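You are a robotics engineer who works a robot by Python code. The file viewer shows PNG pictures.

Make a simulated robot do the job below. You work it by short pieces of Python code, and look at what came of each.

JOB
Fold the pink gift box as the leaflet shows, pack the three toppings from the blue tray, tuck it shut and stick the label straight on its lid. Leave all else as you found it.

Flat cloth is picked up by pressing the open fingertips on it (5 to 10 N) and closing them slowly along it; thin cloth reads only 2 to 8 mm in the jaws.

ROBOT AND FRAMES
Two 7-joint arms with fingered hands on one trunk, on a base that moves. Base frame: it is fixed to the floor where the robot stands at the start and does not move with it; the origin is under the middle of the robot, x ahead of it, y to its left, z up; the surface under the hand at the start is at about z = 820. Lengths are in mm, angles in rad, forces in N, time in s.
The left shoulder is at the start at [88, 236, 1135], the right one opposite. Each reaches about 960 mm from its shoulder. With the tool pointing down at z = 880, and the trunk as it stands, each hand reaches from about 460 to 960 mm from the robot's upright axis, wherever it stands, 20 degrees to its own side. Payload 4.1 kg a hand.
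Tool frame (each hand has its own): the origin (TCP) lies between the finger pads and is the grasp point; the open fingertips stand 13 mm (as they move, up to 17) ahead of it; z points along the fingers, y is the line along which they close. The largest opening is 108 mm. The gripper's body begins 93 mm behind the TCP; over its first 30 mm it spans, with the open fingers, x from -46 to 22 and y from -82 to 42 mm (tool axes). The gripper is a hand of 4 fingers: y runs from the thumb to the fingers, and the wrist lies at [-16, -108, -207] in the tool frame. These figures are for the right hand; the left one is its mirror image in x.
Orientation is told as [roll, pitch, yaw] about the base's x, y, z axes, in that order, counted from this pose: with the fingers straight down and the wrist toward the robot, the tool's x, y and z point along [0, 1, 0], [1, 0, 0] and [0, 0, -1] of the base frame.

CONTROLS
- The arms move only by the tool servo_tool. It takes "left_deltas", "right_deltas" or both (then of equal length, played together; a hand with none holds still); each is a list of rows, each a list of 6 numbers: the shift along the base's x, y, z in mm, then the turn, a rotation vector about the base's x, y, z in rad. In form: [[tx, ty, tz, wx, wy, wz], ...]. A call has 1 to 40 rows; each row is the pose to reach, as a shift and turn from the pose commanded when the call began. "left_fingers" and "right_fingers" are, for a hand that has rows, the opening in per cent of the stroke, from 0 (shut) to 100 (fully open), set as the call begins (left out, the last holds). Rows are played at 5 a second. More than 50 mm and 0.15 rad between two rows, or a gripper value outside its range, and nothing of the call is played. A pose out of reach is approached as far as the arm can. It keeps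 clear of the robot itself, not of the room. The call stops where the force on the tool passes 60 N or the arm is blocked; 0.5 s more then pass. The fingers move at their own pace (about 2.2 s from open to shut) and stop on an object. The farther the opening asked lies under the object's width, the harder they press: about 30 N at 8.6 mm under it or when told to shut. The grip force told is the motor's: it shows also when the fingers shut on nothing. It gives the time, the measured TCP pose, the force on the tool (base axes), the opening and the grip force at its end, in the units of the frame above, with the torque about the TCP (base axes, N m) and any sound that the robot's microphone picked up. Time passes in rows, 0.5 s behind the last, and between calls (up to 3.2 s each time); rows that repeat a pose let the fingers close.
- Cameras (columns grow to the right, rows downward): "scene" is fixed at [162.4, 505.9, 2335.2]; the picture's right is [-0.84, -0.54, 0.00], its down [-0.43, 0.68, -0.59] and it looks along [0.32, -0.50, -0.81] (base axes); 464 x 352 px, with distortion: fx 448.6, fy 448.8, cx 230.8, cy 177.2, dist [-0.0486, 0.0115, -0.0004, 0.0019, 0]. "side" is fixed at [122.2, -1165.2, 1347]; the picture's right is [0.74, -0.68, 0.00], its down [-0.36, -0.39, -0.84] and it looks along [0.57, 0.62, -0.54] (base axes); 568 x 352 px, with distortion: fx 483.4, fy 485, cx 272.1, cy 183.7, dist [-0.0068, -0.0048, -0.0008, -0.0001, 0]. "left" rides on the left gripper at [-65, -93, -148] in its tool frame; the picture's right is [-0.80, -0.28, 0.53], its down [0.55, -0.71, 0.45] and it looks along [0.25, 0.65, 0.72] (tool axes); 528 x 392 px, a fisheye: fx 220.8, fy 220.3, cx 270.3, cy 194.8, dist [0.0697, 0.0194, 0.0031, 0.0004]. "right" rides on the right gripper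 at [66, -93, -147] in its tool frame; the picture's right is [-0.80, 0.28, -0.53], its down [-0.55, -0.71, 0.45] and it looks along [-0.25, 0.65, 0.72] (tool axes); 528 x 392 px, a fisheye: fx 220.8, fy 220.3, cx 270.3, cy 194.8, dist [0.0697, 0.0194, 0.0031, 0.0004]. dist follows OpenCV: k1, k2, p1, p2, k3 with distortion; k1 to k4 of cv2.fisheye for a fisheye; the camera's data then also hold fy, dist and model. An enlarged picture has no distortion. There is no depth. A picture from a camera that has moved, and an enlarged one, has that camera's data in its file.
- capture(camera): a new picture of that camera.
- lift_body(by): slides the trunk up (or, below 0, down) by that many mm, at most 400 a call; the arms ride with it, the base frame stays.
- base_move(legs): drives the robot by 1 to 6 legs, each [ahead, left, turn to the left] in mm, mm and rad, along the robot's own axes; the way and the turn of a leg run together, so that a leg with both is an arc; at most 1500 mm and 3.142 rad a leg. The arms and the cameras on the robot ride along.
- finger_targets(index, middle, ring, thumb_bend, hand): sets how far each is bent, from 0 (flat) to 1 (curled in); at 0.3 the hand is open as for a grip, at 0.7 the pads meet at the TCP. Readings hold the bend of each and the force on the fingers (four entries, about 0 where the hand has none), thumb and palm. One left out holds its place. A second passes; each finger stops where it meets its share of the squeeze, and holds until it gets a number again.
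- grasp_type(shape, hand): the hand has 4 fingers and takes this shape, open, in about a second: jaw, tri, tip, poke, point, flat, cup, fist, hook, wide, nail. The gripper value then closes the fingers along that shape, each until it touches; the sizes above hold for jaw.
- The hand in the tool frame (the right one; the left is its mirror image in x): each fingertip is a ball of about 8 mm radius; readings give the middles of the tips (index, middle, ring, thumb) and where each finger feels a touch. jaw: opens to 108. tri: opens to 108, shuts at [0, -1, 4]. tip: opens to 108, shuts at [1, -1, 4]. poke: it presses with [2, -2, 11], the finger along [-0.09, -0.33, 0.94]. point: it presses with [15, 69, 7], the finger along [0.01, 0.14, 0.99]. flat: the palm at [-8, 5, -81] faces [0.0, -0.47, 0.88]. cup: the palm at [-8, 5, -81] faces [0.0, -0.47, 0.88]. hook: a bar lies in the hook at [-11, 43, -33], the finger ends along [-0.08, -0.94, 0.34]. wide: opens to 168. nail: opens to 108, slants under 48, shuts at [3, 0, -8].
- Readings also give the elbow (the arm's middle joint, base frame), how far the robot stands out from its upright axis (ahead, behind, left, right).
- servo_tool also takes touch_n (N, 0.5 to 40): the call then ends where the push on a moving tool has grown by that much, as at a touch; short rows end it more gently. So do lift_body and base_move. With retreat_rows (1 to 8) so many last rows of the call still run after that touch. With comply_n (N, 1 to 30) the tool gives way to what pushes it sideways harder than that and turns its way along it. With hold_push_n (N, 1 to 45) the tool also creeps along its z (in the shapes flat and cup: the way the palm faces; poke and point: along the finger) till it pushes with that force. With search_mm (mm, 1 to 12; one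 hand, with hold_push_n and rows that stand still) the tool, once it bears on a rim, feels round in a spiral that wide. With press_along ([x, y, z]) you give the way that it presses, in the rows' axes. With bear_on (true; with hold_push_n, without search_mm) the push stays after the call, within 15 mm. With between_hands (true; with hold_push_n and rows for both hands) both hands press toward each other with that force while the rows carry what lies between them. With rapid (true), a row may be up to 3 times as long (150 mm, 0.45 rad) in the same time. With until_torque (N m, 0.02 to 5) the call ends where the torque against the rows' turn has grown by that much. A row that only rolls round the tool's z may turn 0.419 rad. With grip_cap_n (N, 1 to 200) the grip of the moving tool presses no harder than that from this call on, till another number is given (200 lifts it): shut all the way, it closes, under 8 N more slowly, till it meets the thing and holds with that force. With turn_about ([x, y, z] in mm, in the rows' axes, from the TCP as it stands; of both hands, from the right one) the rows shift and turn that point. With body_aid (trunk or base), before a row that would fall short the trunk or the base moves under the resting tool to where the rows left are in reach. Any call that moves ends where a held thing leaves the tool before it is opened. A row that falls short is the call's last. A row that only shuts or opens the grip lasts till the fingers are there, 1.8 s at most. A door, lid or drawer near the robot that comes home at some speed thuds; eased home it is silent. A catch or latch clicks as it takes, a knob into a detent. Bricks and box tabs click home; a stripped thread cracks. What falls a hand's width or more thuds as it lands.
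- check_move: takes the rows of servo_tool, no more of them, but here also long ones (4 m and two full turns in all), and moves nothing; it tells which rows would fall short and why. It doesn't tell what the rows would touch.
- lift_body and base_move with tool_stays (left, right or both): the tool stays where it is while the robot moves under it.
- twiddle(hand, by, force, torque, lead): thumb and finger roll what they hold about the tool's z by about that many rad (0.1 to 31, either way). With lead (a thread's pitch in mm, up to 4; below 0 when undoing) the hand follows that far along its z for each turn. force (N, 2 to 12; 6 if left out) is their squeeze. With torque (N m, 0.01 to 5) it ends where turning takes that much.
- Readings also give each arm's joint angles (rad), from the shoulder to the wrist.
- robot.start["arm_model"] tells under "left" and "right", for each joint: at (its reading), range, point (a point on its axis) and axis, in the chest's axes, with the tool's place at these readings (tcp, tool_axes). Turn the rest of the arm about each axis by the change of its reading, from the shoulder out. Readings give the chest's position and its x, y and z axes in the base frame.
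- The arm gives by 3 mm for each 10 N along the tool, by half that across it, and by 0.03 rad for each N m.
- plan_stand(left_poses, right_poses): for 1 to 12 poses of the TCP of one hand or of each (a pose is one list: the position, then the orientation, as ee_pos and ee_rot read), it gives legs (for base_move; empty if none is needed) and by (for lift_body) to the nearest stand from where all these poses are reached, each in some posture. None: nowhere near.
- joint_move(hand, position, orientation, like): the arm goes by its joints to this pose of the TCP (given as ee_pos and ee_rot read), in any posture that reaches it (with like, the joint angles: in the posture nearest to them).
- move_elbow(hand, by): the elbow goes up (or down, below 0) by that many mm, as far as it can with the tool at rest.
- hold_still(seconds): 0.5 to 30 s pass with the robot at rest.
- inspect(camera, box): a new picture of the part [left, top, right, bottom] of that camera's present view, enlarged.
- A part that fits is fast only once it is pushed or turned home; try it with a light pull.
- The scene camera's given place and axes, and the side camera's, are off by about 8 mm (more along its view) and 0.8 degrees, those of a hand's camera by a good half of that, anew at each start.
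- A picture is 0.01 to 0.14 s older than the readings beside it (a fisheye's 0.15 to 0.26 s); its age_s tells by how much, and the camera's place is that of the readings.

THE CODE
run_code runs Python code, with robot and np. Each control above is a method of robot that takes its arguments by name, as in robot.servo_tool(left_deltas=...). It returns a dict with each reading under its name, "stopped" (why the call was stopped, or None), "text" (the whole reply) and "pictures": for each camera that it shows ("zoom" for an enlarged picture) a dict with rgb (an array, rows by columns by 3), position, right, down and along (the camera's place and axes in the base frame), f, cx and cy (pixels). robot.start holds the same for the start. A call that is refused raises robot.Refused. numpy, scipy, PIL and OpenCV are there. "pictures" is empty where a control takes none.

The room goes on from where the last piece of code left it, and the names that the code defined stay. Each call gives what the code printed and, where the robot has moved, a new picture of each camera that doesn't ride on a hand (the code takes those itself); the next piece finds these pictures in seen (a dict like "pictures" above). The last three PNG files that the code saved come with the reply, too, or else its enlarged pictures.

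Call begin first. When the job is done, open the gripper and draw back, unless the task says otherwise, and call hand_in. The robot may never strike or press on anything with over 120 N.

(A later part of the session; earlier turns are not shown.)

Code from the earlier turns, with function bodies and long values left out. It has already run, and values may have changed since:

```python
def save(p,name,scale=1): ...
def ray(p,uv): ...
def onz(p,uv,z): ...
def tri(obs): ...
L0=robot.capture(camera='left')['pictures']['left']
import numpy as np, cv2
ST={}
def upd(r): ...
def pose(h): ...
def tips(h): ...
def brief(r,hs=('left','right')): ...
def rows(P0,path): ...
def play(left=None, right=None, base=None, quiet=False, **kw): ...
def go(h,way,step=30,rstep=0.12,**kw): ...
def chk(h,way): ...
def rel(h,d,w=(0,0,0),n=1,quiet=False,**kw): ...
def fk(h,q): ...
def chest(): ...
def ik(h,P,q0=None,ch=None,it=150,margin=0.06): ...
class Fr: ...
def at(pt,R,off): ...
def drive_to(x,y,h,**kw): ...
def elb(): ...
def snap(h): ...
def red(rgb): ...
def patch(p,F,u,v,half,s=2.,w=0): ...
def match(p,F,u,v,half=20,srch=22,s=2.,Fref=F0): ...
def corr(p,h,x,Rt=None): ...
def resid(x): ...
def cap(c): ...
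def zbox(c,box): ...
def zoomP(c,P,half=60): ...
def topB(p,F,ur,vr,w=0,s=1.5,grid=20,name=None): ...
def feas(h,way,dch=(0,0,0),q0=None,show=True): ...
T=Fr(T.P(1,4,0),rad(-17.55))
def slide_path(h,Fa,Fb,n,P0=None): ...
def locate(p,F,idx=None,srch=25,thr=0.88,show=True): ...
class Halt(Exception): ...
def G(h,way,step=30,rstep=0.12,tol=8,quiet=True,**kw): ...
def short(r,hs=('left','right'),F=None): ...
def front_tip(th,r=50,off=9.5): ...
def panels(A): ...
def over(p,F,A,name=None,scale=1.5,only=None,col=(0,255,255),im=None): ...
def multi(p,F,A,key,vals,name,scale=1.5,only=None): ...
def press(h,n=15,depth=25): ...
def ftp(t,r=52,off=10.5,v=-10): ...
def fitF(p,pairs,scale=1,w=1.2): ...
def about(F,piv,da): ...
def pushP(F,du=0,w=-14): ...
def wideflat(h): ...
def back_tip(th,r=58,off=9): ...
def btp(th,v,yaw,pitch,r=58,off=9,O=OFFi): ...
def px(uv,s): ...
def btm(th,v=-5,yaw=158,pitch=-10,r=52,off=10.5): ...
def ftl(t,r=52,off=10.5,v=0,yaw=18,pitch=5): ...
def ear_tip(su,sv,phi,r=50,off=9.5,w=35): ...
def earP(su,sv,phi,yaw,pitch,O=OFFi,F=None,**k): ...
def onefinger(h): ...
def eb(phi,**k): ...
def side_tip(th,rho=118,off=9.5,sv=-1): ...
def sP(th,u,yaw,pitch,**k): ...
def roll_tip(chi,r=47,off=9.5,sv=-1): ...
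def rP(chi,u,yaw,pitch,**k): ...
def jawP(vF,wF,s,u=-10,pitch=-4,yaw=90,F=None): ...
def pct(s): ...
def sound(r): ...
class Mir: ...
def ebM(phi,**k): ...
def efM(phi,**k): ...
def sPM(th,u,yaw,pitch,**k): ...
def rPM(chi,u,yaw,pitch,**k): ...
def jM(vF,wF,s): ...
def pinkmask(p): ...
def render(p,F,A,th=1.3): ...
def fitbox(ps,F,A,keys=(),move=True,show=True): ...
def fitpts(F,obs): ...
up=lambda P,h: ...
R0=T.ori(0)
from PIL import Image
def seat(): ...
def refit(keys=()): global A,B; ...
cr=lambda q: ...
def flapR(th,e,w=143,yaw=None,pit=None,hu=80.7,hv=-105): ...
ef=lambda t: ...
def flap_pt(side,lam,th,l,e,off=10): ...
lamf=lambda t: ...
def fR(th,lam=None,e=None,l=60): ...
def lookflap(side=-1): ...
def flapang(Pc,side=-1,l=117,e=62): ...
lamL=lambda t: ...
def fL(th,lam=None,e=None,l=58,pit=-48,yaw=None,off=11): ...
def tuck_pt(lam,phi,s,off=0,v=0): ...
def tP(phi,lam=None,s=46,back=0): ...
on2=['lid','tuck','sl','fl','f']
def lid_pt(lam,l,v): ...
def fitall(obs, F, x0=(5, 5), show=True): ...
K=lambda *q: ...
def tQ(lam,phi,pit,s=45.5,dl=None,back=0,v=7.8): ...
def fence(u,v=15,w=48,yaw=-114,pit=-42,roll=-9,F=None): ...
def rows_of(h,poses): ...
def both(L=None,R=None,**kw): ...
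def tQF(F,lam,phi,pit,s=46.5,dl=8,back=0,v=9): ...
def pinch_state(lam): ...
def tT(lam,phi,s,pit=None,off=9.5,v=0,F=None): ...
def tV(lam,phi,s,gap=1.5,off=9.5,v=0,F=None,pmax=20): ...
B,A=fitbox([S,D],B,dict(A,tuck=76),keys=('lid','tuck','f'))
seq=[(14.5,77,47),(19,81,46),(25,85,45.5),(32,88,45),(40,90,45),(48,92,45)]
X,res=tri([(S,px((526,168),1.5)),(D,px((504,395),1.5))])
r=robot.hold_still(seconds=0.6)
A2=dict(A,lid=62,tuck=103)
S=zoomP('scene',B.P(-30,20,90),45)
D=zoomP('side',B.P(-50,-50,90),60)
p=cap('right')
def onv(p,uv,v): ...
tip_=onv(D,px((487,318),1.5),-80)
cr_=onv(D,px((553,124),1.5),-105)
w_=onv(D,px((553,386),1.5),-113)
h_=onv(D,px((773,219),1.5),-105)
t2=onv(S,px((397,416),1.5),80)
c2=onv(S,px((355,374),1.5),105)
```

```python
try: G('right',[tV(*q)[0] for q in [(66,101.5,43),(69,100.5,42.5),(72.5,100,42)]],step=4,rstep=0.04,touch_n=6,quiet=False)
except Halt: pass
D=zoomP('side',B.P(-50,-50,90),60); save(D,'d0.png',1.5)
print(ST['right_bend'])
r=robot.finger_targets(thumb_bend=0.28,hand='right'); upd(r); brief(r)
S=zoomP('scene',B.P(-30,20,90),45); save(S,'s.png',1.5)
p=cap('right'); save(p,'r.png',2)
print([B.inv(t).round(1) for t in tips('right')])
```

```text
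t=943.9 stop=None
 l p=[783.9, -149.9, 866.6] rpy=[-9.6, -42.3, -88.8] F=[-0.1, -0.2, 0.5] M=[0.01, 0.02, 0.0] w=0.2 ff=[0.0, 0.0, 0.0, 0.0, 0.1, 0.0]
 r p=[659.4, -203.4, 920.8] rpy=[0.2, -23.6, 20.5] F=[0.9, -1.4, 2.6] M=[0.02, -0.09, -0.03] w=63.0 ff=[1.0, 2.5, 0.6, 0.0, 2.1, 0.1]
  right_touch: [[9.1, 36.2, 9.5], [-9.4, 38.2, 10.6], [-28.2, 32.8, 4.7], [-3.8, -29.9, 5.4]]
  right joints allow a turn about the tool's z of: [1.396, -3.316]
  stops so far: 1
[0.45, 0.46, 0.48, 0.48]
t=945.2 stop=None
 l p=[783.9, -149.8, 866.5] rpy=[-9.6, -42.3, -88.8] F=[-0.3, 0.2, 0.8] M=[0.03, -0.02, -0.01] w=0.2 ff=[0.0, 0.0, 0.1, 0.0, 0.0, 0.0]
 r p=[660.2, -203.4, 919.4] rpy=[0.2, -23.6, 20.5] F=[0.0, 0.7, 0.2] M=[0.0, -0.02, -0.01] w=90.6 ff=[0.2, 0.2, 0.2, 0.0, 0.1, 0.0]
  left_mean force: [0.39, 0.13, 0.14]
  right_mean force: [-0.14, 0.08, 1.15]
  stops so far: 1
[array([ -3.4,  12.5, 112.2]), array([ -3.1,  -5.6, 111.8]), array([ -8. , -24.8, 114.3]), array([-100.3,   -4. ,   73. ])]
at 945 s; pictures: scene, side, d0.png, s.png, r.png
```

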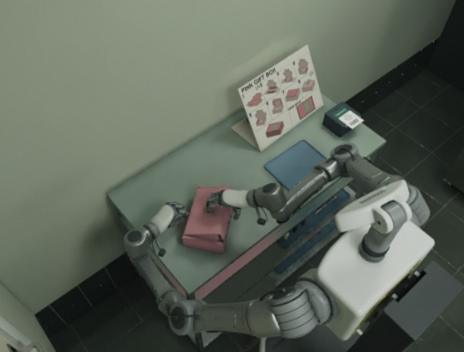

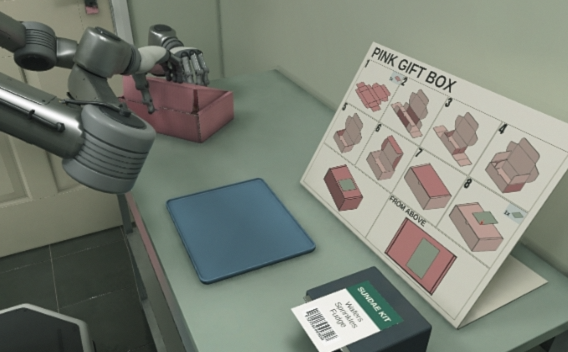

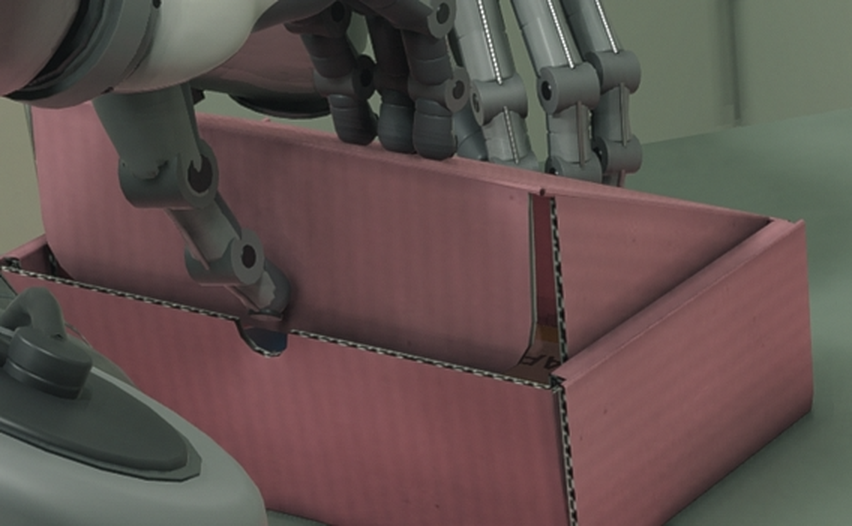

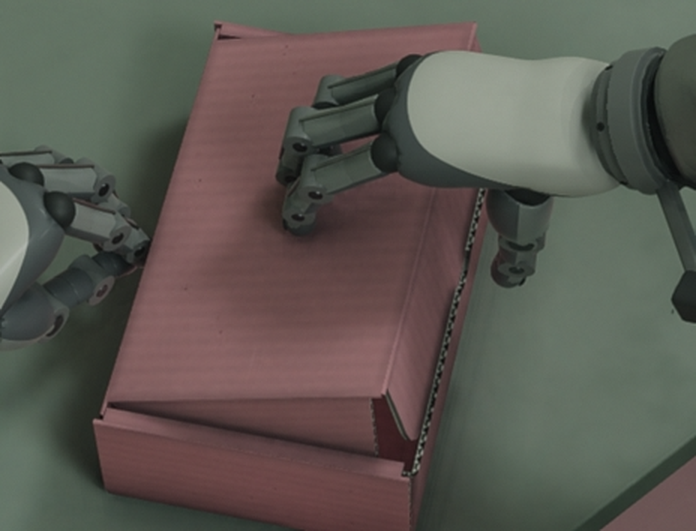

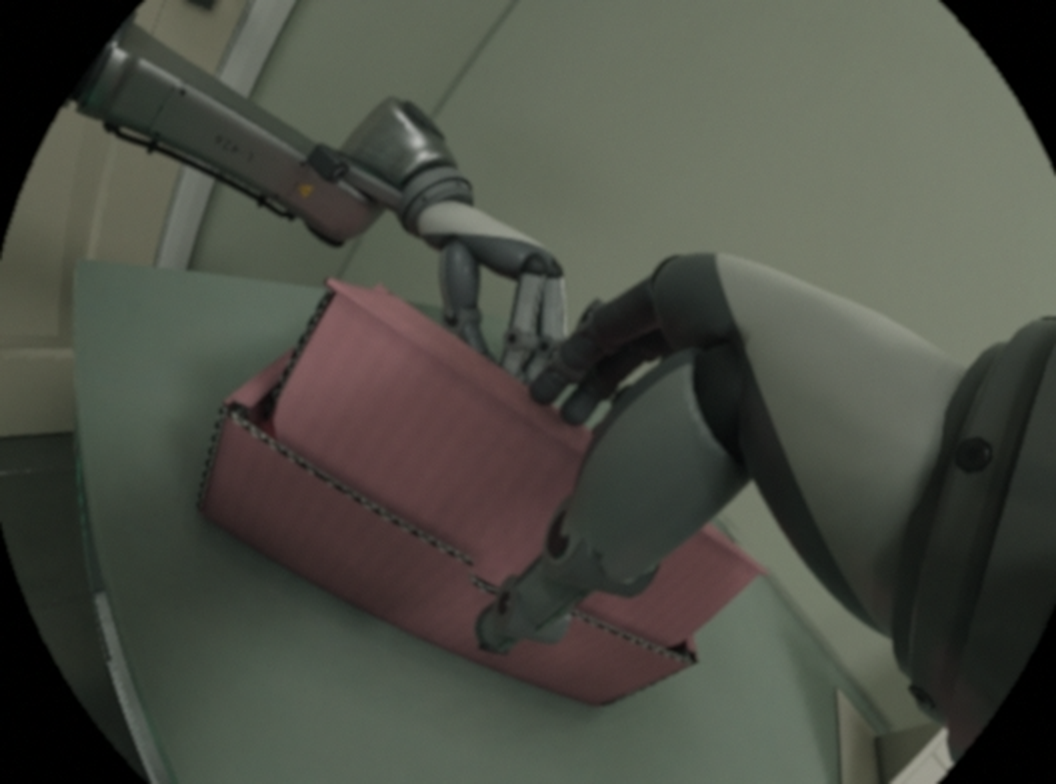

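```python
tp=np.array(ST['right_fingertips']); FNG=(tp[0]+tp[1])/2
def lP(lam,l,pit,off=9.5,v=3):
    a_=np.radians(lam-2); c=lid_pt(lam,l,v)+off*np.array([np.cos(a_),0,np.sin(a_)]); return at(B.P(*c),B.ori(0,pit),FNG)
G('right',[lP(70,100,-15,14),lP(70,122,-10,14)],step=8,rstep=0.05,touch_n=6)
try: G('right',[lP(l_,122,-10) for l_ in (72,76,80,84,88)],step=5,rstep=0.05,touch_n=8,quiet=False)
except Halt: pass
print([B.inv(t).round(1) for t in tips('right')])
D=zoomP('side',B.P(-50,-50,70),60); save(D,'d0.png',1.5)
r=rel('right',(0,0,-14),n=8,touch_n=7); sound(r)
print([B.inv(t).round(1) for t in tips('right')])
D=zoomP('side',B.P(-50,-50,70),60); save(D,'d.png',1.5)
S=zoomP('scene',B.P(-10,20,70),45); save(S,'s.png',1.5)
```

```text
t=949.9 stop=None
 l p=[783.9, -149.8, 866.5] rpy=[-9.6, -42.3, -88.8] F=[0.0, 1.3, 0.6] M=[-0.01, 0.02, 0.0] w=0.2 ff=[0.0, 0.1, 0.0, 0.1, 0.0, 0.0]
 r p=[621.9, -220.1, 907.7] rpy=[0.0, -9.8, 20.5] F=[-0.4, 0.4, 0.8] M=[0.02, -0.11, 0.01] w=90.0 ff=[0.0, 1.5, 0.1, 0.0, 0.1, 0.0]
  right_touch: [None, [-12.3, 42.1, 12.4], None, None]
  right joints allow a turn about the tool's z of: [1.047, -1.047]
  stops so far: 1
[array([-43.2,  10.4,  90.9]), array([-41.5,  -9. ,  90.6]), array([-46.8, -26.5,  94.6]), array([-146.7,   -6.2,   76. ])]
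t=952.0 stop=None
 l p=[783.8, -149.8, 866.6] rpy=[-9.6, -42.3, -88.8] F=[1.2, 0.8, 0.5] M=[0.02, 0.01, 0.03] w=0.2 ff=[0.0, 0.0, 0.1, 0.0, 0.0, 0.1]
 r p=[621.7, -219.5, 895.2] rpy=[-0.1, -10.0, 20.5] F=[-1.6, 0.6, 4.0] M=[0.0, -0.18, 0.0] w=90.0 ff=[0.2, 3.8, 0.0, 0.1, 0.0, 0.0]
  right_touch: [None, [-12.0, 39.5, 12.0], None, None]
  right joints allow a turn about the tool's z of: [1.047, -1.047]
  stops so far: 1
[array([-43.1,  11. ,  78.5]), array([-43. ,  -8. ,  78.8]), array([-46.8, -25.9,  82.3]), array([-146.6,   -5.6,   63.3])]
at 952 s; pictures: scene, side, d0.png, d.png, s.png
```

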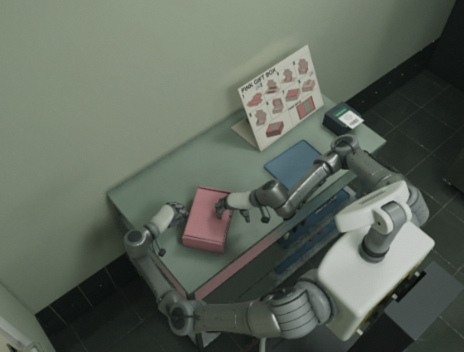

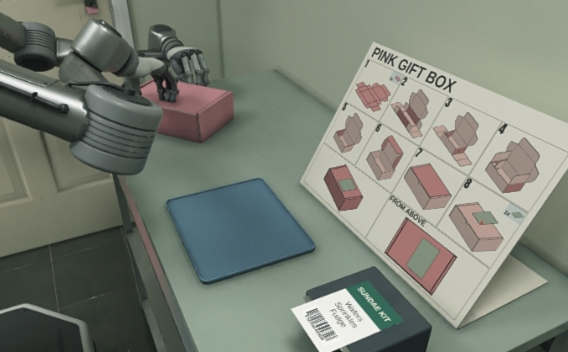

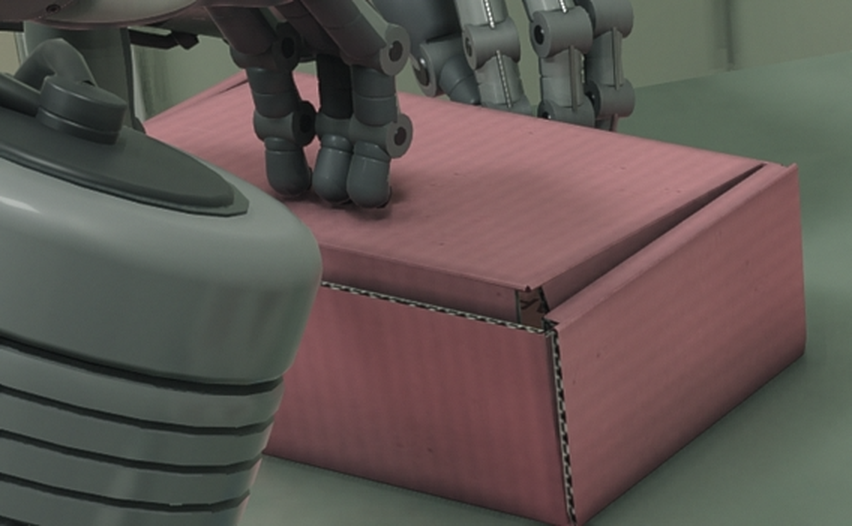

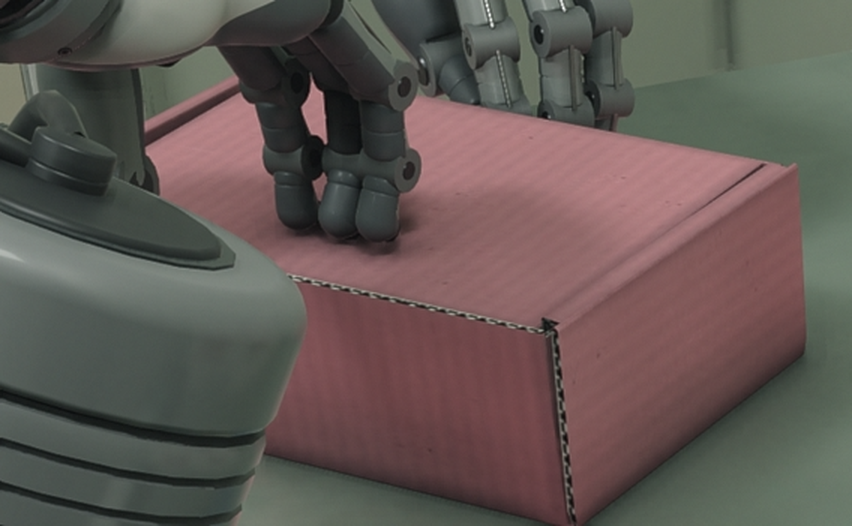

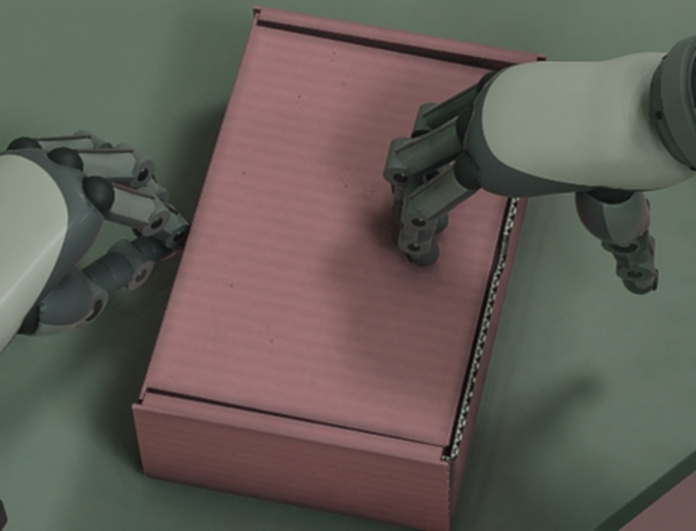

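```python
r=rel('right',(0,0,-4),n=4,touch_n=5); sound(r)
print([B.inv(t).round(1) for t in tips('right')])
r=rel('right',(0,0,10),n=4,quiet=True); sound(r)
p_,R_=pose('right'); G('right',[(p_+np.array([0,0,60]),R_),(B.P(-120,-150,190),B.ori(-20,-5))],step=20,right_fingers=60)
G('left',[fence(110,20),fence(125,140,80)],step=15)
r=robot.hold_still(seconds=3); upd(r); sound(r)
D=zoomP('side',B.P(-20,-30,60),80); save(D,'d.png',1.5)
S=zoomP('scene',B.P(0,0,60),45); save(S,'s.png',1.5)
p=cap('left'); save(p,'l.png',2)
```

```text
t=953.2 stop=stopped in row 3 (right hand): the force on the tool changed by as much as was asked; the commanded pose now lies on the row's line, as far along as the tool got
 l p=[783.9, -150.0, 866.6] rpy=[-9.6, -42.3, -88.8] F=[1.2, -0.4, 0.0] M=[-0.03, -0.01, -0.03] w=0.2 ff=[0.0, 0.0, 0.1, 0.1, 0.1, 0.1]
 r p=[622.0, -219.5, 895.3] rpy=[-0.1, -10.1, 20.4] F=[0.5, -0.2, 1.7] M=[0.02, -0.07, -0.02] w=90.0 ff=[0.0, 2.1, 0.0, 0.1, 0.0, 0.1]
  right_touch: [None, [-11.7, 39.6, 11.9], None, None]
  right joints allow a turn about the tool's z of: [1.047, -1.047]
  stops so far: 1
  stopped in row 3 (right hand): the force on the tool changed by as much as was asked; the commanded pose now lies on the row's line, as far along as the tool got
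[array([-42.8,  10.8,  78.7]), array([-42.5,  -8.4,  78.7]), array([-46.6, -26.1,  82.5]), array([-146.3,   -5.5,   63.2])]
at 963 s; pictures: scene, side, d.png, s.png, l.png
```

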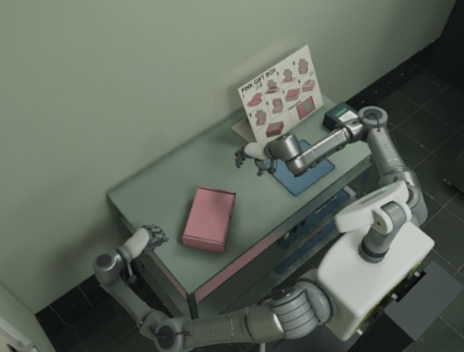

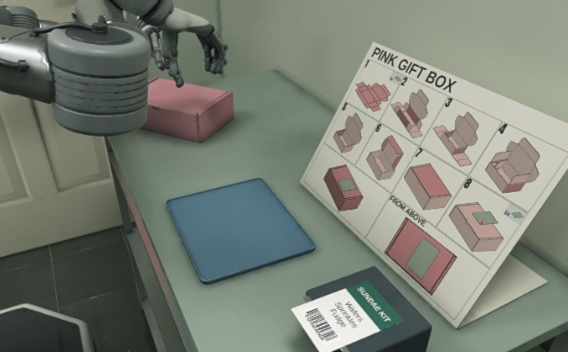

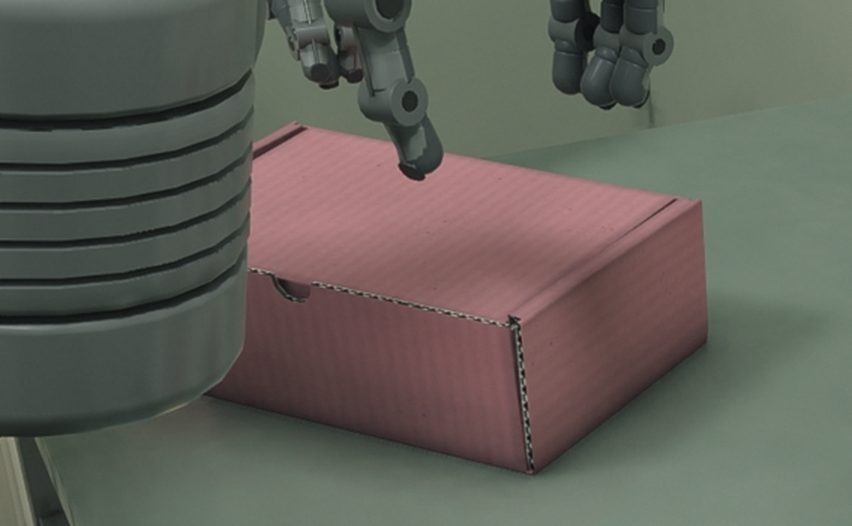

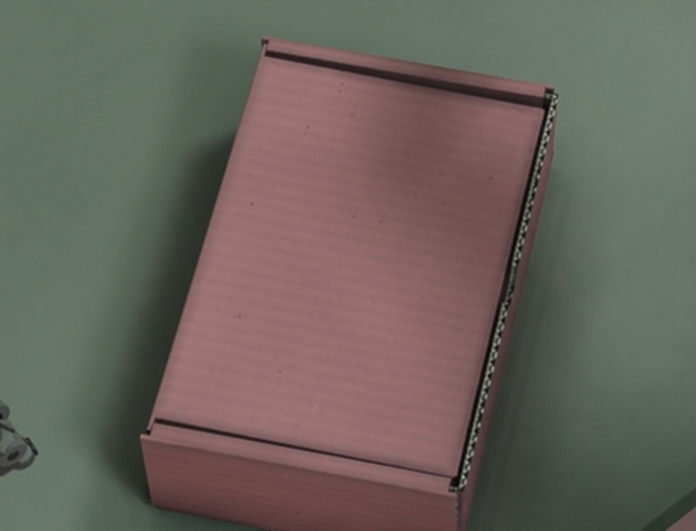

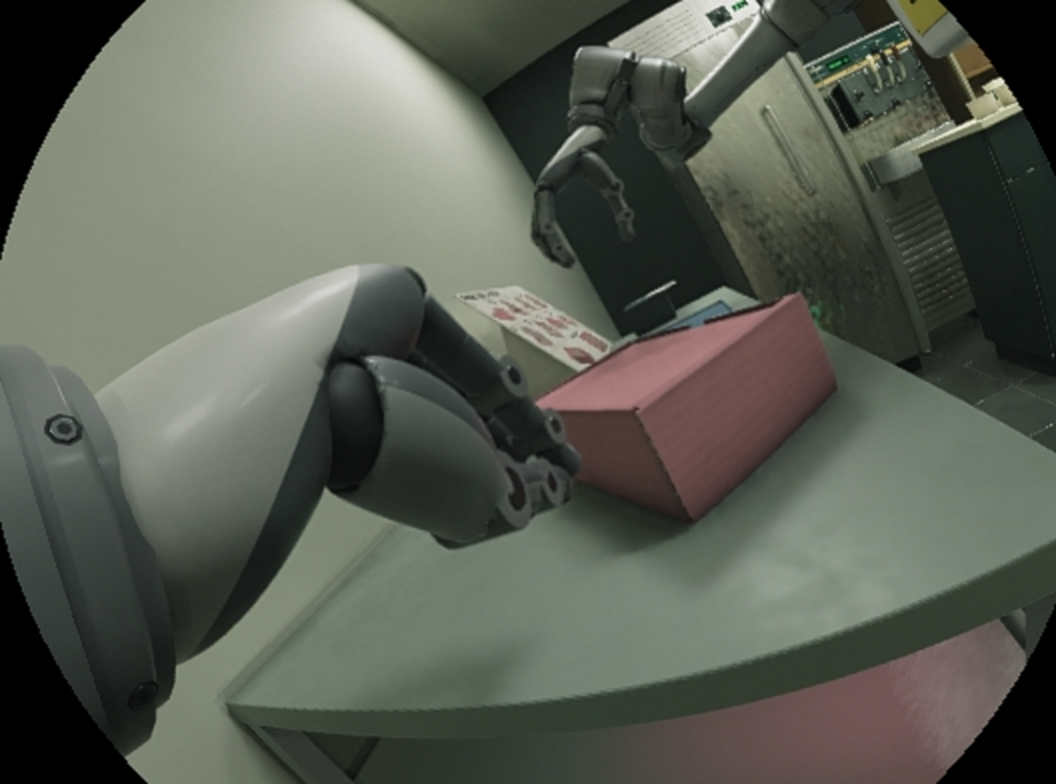

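```python
A=dict(A,lid=93.5,tuck=90,fl=88,fr=88)
p_,R_=pose('left'); G('left',[(p_+np.array([0,0,60]),R_),(T.P(60,40,170),T.ori(-50,-30))],step=25,rstep=0.06)
G('right',[(T.P(120,-520,220),T.ori(0,-10))],step=30)
Z=zoomP('side',T.P(370,-960,110),62); save(Z,'leaf.png',2)
D=zoomP('side',T.P(160,-1020,70),70); save(D,'d.png',2)
S=zoomP('scene',T.P(160,-1020,70),32); save(S,'s.png',2)
```

```text
at 968 s; pictures: scene, side, leaf.png, d.png, s.png
```

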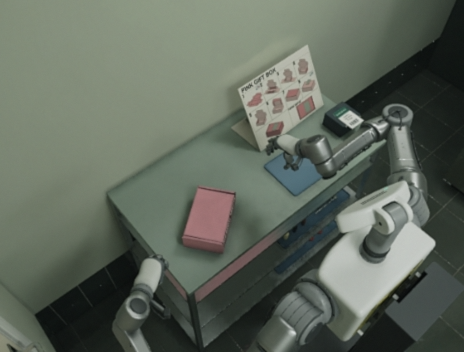

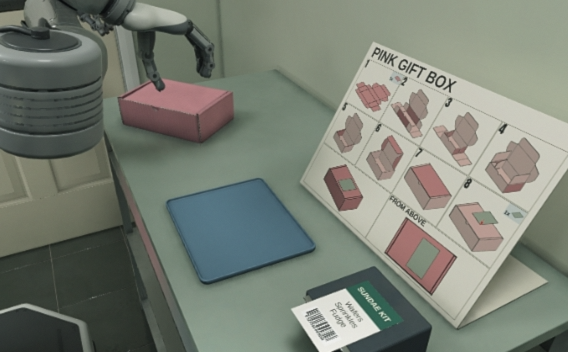

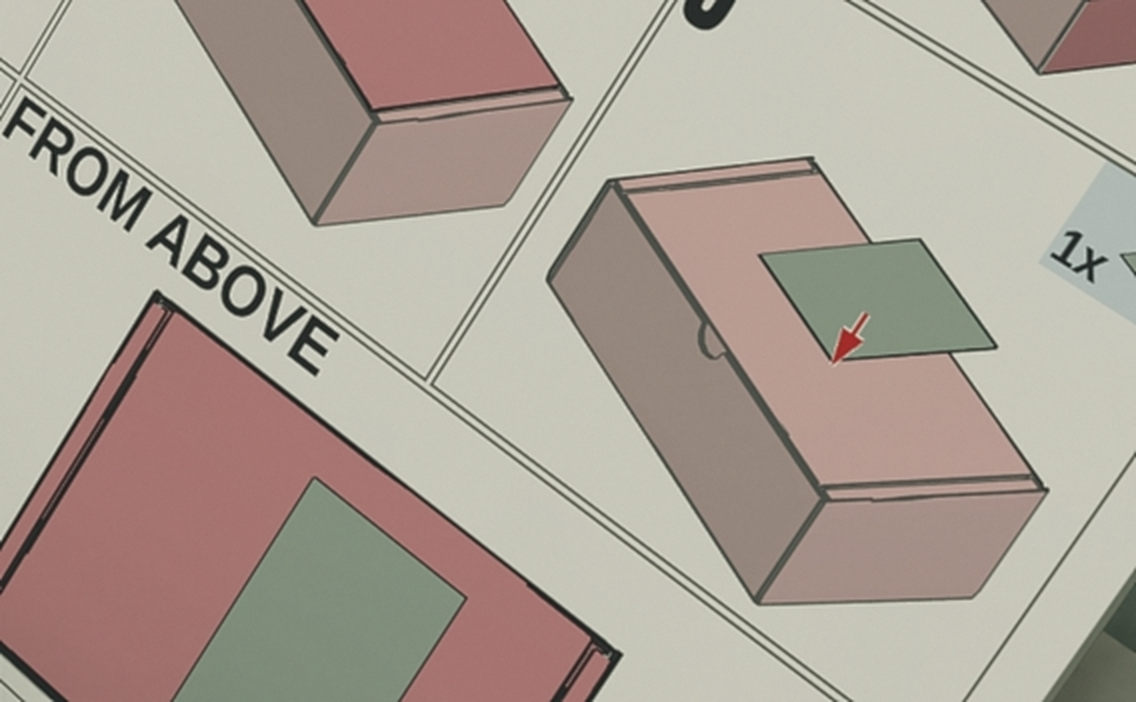

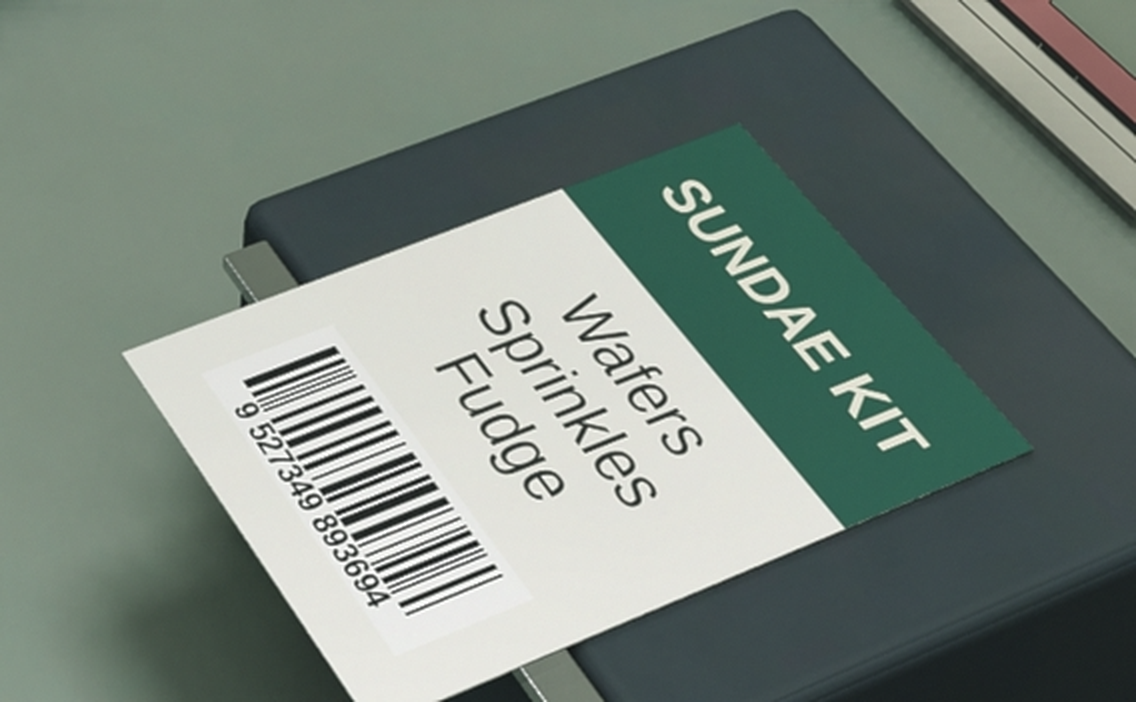

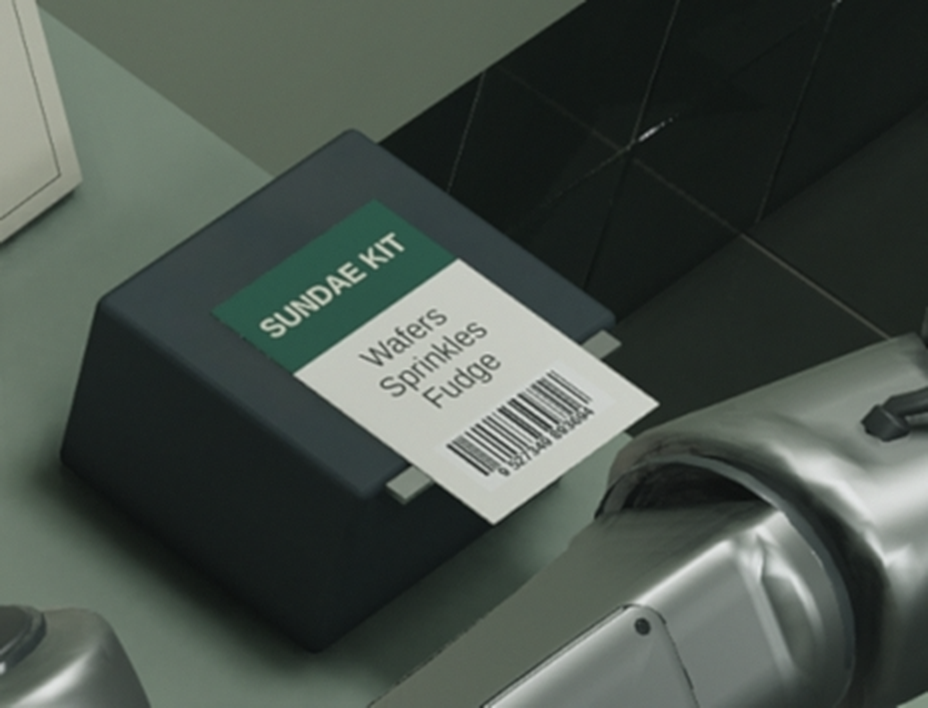

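```python
D2=zoomP('side',T.P(150,-1025,70),85); save(D2,'d.png',2)
LC={}
for k,a_,b_ in (('bl',(212,312),(739,124)),('br',(374,198),(1034,451)),('fl',(493,524),(121,353)),('gl',(293,373),(563,189)),('gr',(458,258),(845,529)),('bar_l',(405,502),(224,258)),('top_bl',(101,301),(795,10))):
    X,res=tri([(S,px(a_,2)),(D,px(b_,2))]); LC[k]=T.inv(X); print(k,LC[k].round(1),np.round(res,1))
Z=zoomP('side',T.P(335,-945,70),55); save(Z,'leaf.png',2)
```

```text
bl [ 222.5 -972.6   74.1] [0.2 0.2]
br [  223.1 -1048.3    73.4] [0.1 0.1]
fl [ 109.  -972.2   73.7] [0.3 0.3]
gl [ 188.9 -972.4   74. ] [0.2 0.2]
gr [  188.8 -1048.2    73.7] [0.3 0.2]
bar_l [ 133.2 -960.3   72. ] [0.2 0.1]
top_bl [ 248.9 -952.    71.6] [0.1 0.1]
at 968 s; pictures: d.png, leaf.png
```

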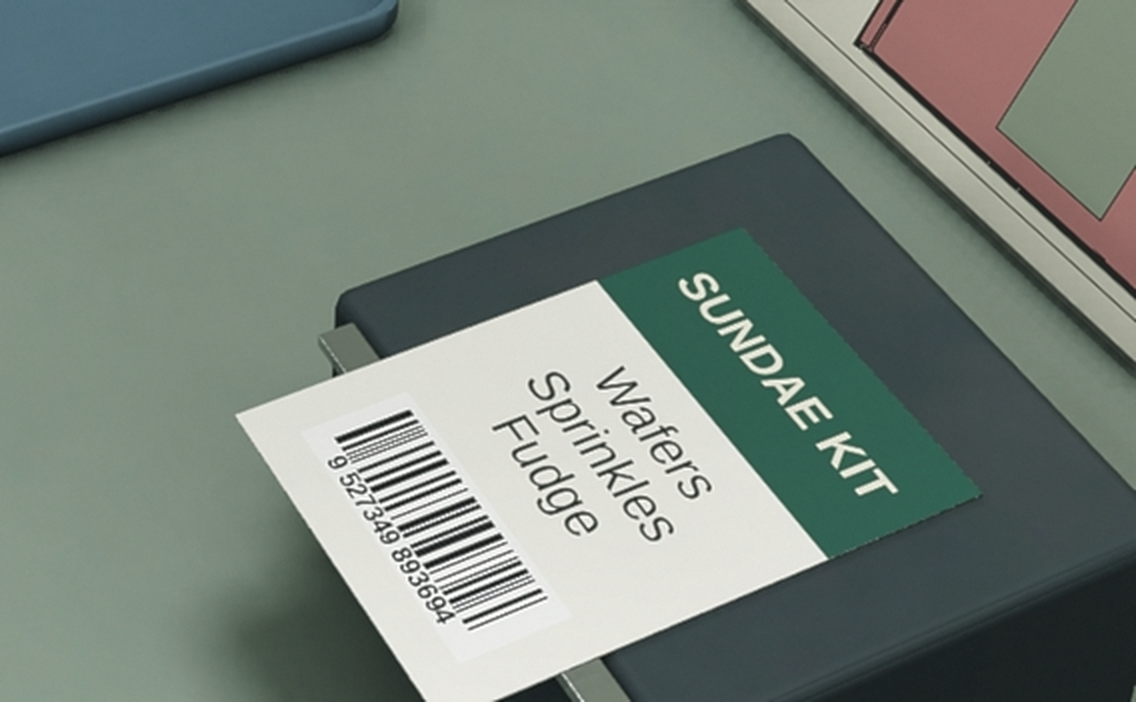

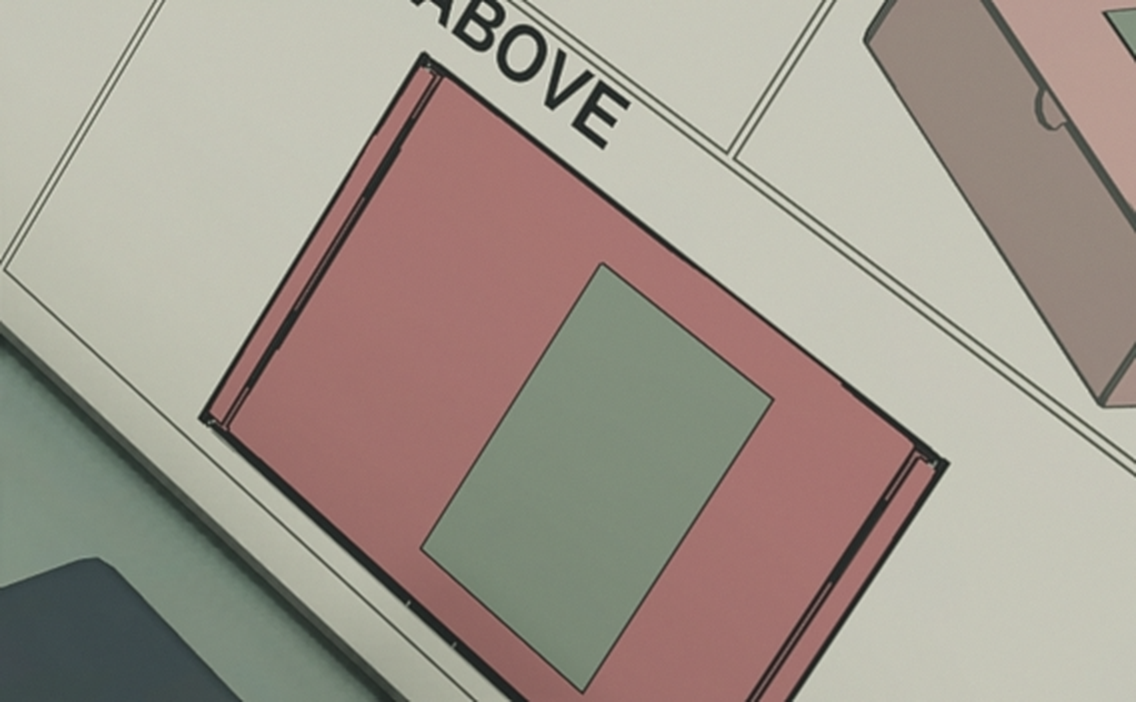

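```python
Z=zoomP('side',T.P(330,-955,55),64); save(Z,'leaf.png',2)
g=Z['rgb'].astype(int); red=((g[...,0]-g[...,1])>25).astype(np.uint8)
import cv2
n_,lab,st,cen=cv2.connectedComponentsWithStats(cv2.morphologyEx(red,cv2.MORPH_OPEN,np.ones((3,3),np.uint8)))
k=1+np.argmax(st[1:,4]); cs,hi=cv2.findContours((lab==k).astype(np.uint8),cv2.RETR_CCOMP,cv2.CHAIN_APPROX_NONE)
cs=sorted(cs,key=cv2.contourArea,reverse=True)[:2]
qs=[cv2.approxPolyDP(c,8,True).reshape(-1,2) for c in cs]; print(qs)
```

```text
[array([[230,   2],
       [140, 152],
       [325, 318],
       [430, 158]], dtype=int32), array([[299,  80],
       [371, 141],
       [288, 264],
       [220, 201]], dtype=int32)]
at 968 s; pictures: leaf.png
```

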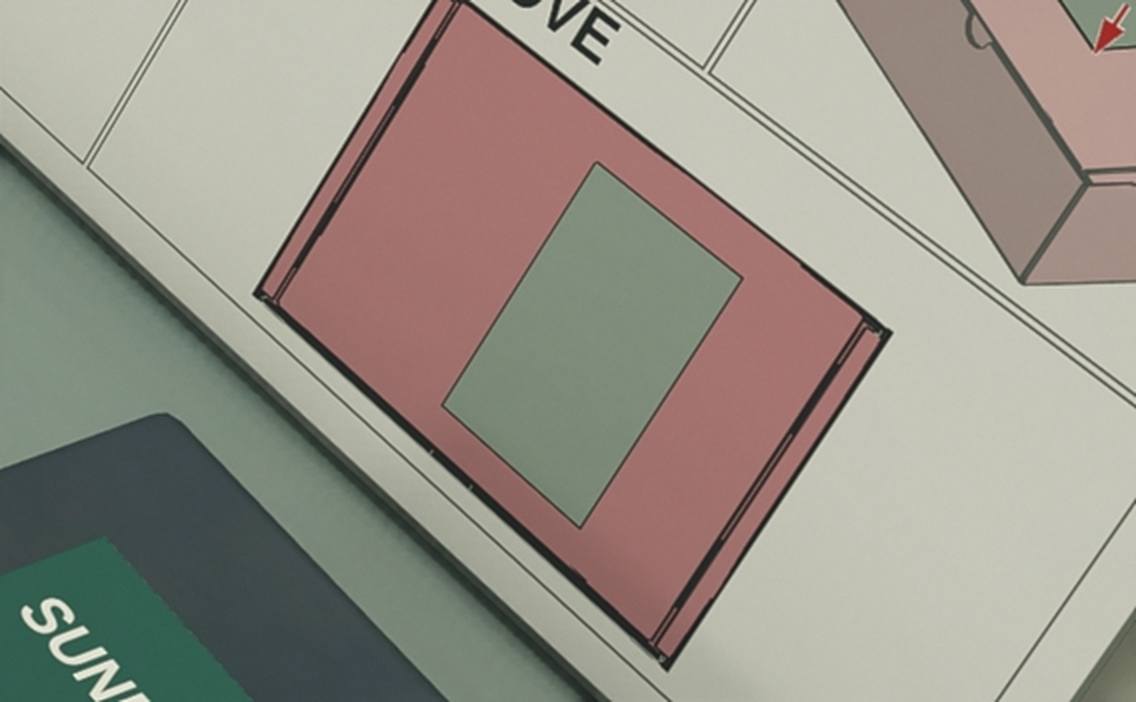

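```python
src=np.array([[229,-0.8],[139.5,152],[325.5,319],[431,158]],np.float32)
dst=np.array([[73,105],[-73,105],[-73,-105],[73,-105]],np.float32)
Hh=cv2.getPerspectiveTransform(src,dst)
lb=np.array([[[298.5,81],[371,139],[290,263.5],[221,202.5]]],np.float32)
o=cv2.perspectiveTransform(lb,Hh)[0]; print(o.round(1),o.mean(0))
print(ST['right_joint angles'],ST['robot x, y, heading'],T.inv(np.array(ST['chest position'])), ST['trunk travel left (down, up)'])
```

```text
[[ 56.4  16.4]
 [ 56.4 -58.5]
 [-58.7 -57.5]
 [-58.9  18.6]] [ -1.2040491 -20.243288 ]
[1.052, 1.129, -1.103, 2.515, 0.59, -1.585, 1.574] [87.6, -109.1, -0.308] [-434.29496412 -342.10540198  392.1       ] [-718.0, 222.0]
at 968 s; pictures: none, as the robot has not moved
```

```python
print(cv2.perspectiveTransform(np.array([[[431/2,451/2],[471/2,486/2]]],np.float32),Hh))
M2=np.array([[0,-3,390],[-3,0,270],[0,0,1]],float)@Hh
Image.fromarray(cv2.warpPerspective(Z['rgb'],M2,(780,540))).save('above.png')
Z2=zoomP('side',T.P(335,-700,60),42); save(Z2,'leaf.png',2)
```

```text
[[[-76.28867   12.257496]
  [-75.97451  -10.198947]]]
at 968 s; pictures: above.png, leaf.png
```

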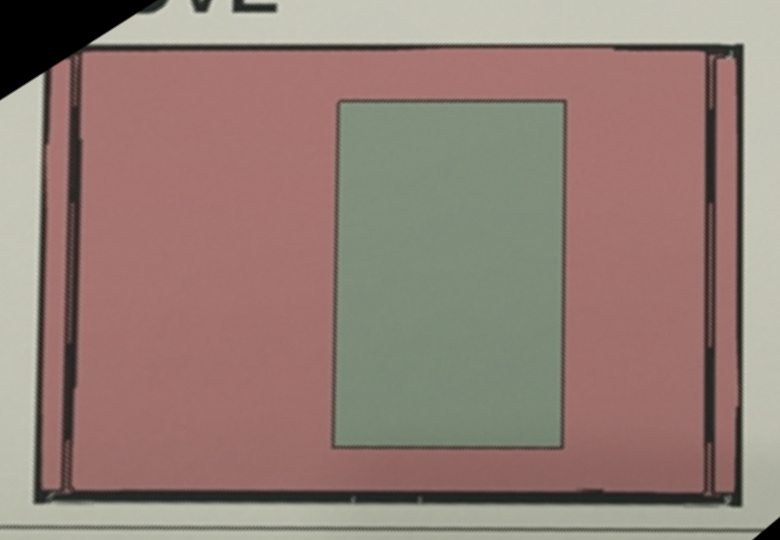

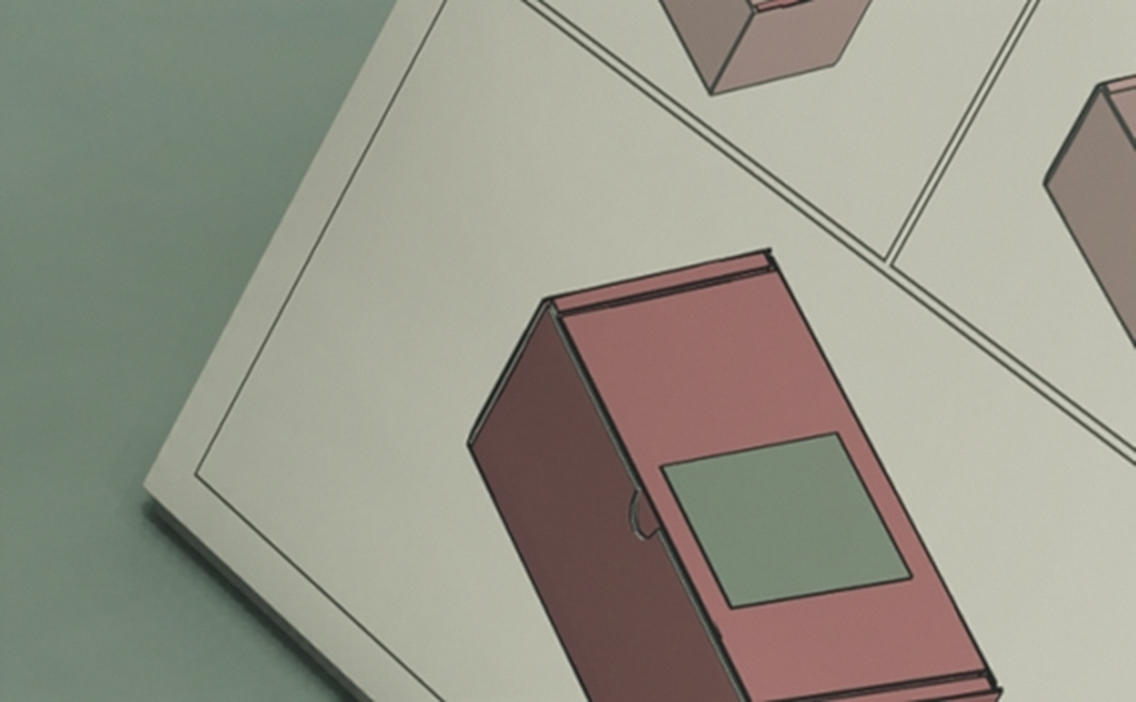

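```python
A=dict(A,lid=93.5,tuck=90,fl=88,fr=88,f=88)
S=zoomP('scene',B.P(0,0,50),50); D=zoomP('side',B.P(0,0,50),110)
B,_=fitbox([S,D],B,A)
TL=np.array([[-9,4.2,4.4],[10.2,1.3,2.9],[27.6,4,-0.4]]); TR=TL*[-1,1,1]
def push(h,F,u,yawT,pit,roll,gap,w=56):
    R=T.ori(yawT,pit,roll); s=1 if h=='left' else -1; tl=(TL if h=='left' else TR)@R.T@F.R
    k=np.argmin(s*tl[:,1]); return (F.P(*(np.array([u,s*(118+9.5+gap),w])-tl[k])),R)
a0=np.degrees(B.a-T.a); print(a0)
Fs=[Fr(B.o,T.a+np.radians(a)) for a in np.linspace(a0,3,19)]
Lw=[push('left',F,52,np.interp(i,[0,18],[-50,-62]),-30,0,0) for i,F in enumerate(Fs)]
Rw=[push('right',F,-52,np.interp(i,[0,18],[45,18]),-12,9,0) for i,F in enumerate(Fs)]
L0=push('left',B,52,-50,-30,0,12); R0=push('right',B,-52,45,-12,9,12)
feas('left',[up(L0,60),L0]+Lw[::9]); feas('right',[up(R0,60),R0]+Rw[::9])
```

```text
Traceback (most recent call last):
  File "code171", line 4, in <module>
    B,_=fitbox([S,D],B,A)
        ~~~~~~^^^^^^^^^^^
  File "code87", line 16, in fitbox
    ms=[cv2.GaussianBlur(pinkmask(p),(0,0),1.0) for p in ps]
                         ~~~~~~~~^^^
  File "code87", line 4, in pinkmask
    def pinkmask(p): return np.clip((cv2.GaussianBlur(red(p['rgb']),(0,0),0.7)-0.015)/0.09,0,1)
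                                                      ~~~^^^^^^^^^^
TypeError: 'numpy.ndarray' object is not callable
at 968 s; pictures: 1107_zoom.png, 1109_zoom.png
```

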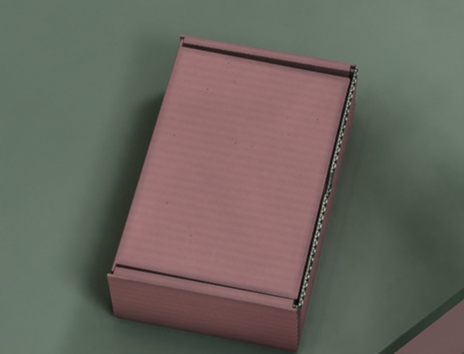

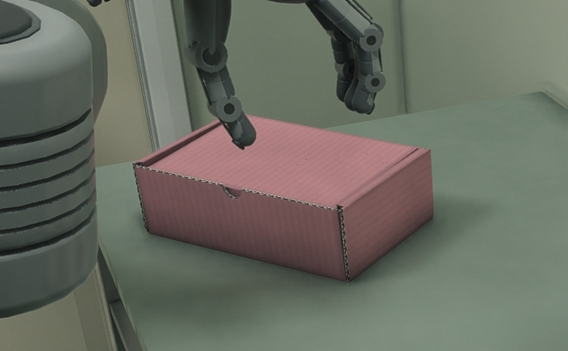

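```python
def red(rgb):
    x=rgb.astype(np.float32); return (x[...,0]-x[...,1])/(x[...,0]+x[...,1]+1)
B,_=fitbox([S,D],B,A)
over(S,B,A,'s.png',1.5,only=['lid','f','sl','sr'])
TL=np.array([[-9,4.2,4.4],[10.2,1.3,2.9],[27.6,4,-0.4]]); TR=TL*[-1,1,1]
def push(h,F,u,yawT,pit,roll,gap,w=56):
    R=T.ori(yawT,pit,roll); s=1 if h=='left' else -1; tl=(TL if h=='left' else TR)@R.T@F.R
    k=np.argmin(s*tl[:,1]); return (F.P(*(np.array([u,s*(118+9.5+gap),w])-tl[k])),R)
a0=np.degrees(B.a-T.a); print(a0)
Fs=[Fr(B.o,T.a+np.radians(a)) for a in np.linspace(a0,3,19)]
Lw=[push('left',F,52,np.interp(i,[0,18],[-50,-62]),-30,0,0) for i,F in enumerate(Fs)]
Rw=[push('right',F,-52,np.interp(i,[0,18],[45,18]),-12,9,0) for i,F in enumerate(Fs)]
L0=push('left',B,52,-50,-30,0,12); R0=push('right',B,-52,45,-12,9,12)
feas('left',[up(L0,60),L0]+Lw[::9]); feas('right',[up(R0,60),R0]+Rw[::9])
```

```text
T [ 172.2 -237.5    0. ] ang 38.2 {}
38.18849565815997
  l [130.0, -85.0, 118.0] err 0 elbow [-280.0, 222.0, 203.0] wrist [16.0, 76.0, 243.0] q [0.19, 1.05, -0.31, 1.79, -1.3, 0.63, 2.26]
  l [130.0, -85.0, 58.0] err 0 elbow [-292.0, 200.0, 165.0] wrist [16.0, 76.0, 183.0] q [0.14, 0.94, -0.32, 1.71, -1.28, 0.63, 2.09]
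  l [137.0, -95.0, 58.0] err 0 elbow [-282.0, 196.0, 164.0] wrist [23.0, 67.0, 183.0] q [0.17, 0.93, -0.35, 1.7, -1.31, 0.62, 2.12]
  l [180.0, -90.0, 58.0] err 0 elbow [-235.0, 175.0, 159.0] wrist [83.0, 83.0, 183.0] q [0.3, 0.86, -0.36, 1.49, -1.2, 0.79, 1.95]
  l [223.0, -98.0, 58.0] err 0 elbow [-181.0, 147.0, 162.0] wrist [144.0, 84.0, 183.0] q [0.46, 0.79, -0.4, 1.27, -1.14, 0.94, 1.81]
  r [221.0, -389.0, 118.0] err 0 elbow [-49.0, -805.0, 329.0] wrist [151.0, -528.0, 293.0] q [1.11, 0.91, -1.29, 1.91, 0.95, -0.59, 0.69]
  r [221.0, -389.0, 58.0] err 0 elbow [-55.0, -796.0, 290.0] wrist [151.0, -528.0, 233.0] q [1.01, 0.86, -1.31, 1.83, 0.86, -0.54, 0.67]
  r [214.0, -380.0, 58.0] err 1 elbow [-55.0, -793.0, 283.0] wrist [143.0, -519.0, 233.0] q [1.0, 0.84, -1.29, 1.85, 0.82, -0.56, 0.7]
  r [169.0, -386.0, 58.0] err 0 elbow [-94.0, -804.0, 227.0] wrist [69.0, -504.0, 233.0] q [0.8, 0.82, -1.17, 2.04, 0.43, -0.85, 1.05]
  r [125.0, -378.0, 58.0] err 0 elbow [-114.0, -785.0, 180.0] wrist [-0.0, -470.0, 233.0] q [0.69, 0.73, -1.15, 2.18, 0.17, -1.18, 1.29]
at 968 s; pictures: s.png
```

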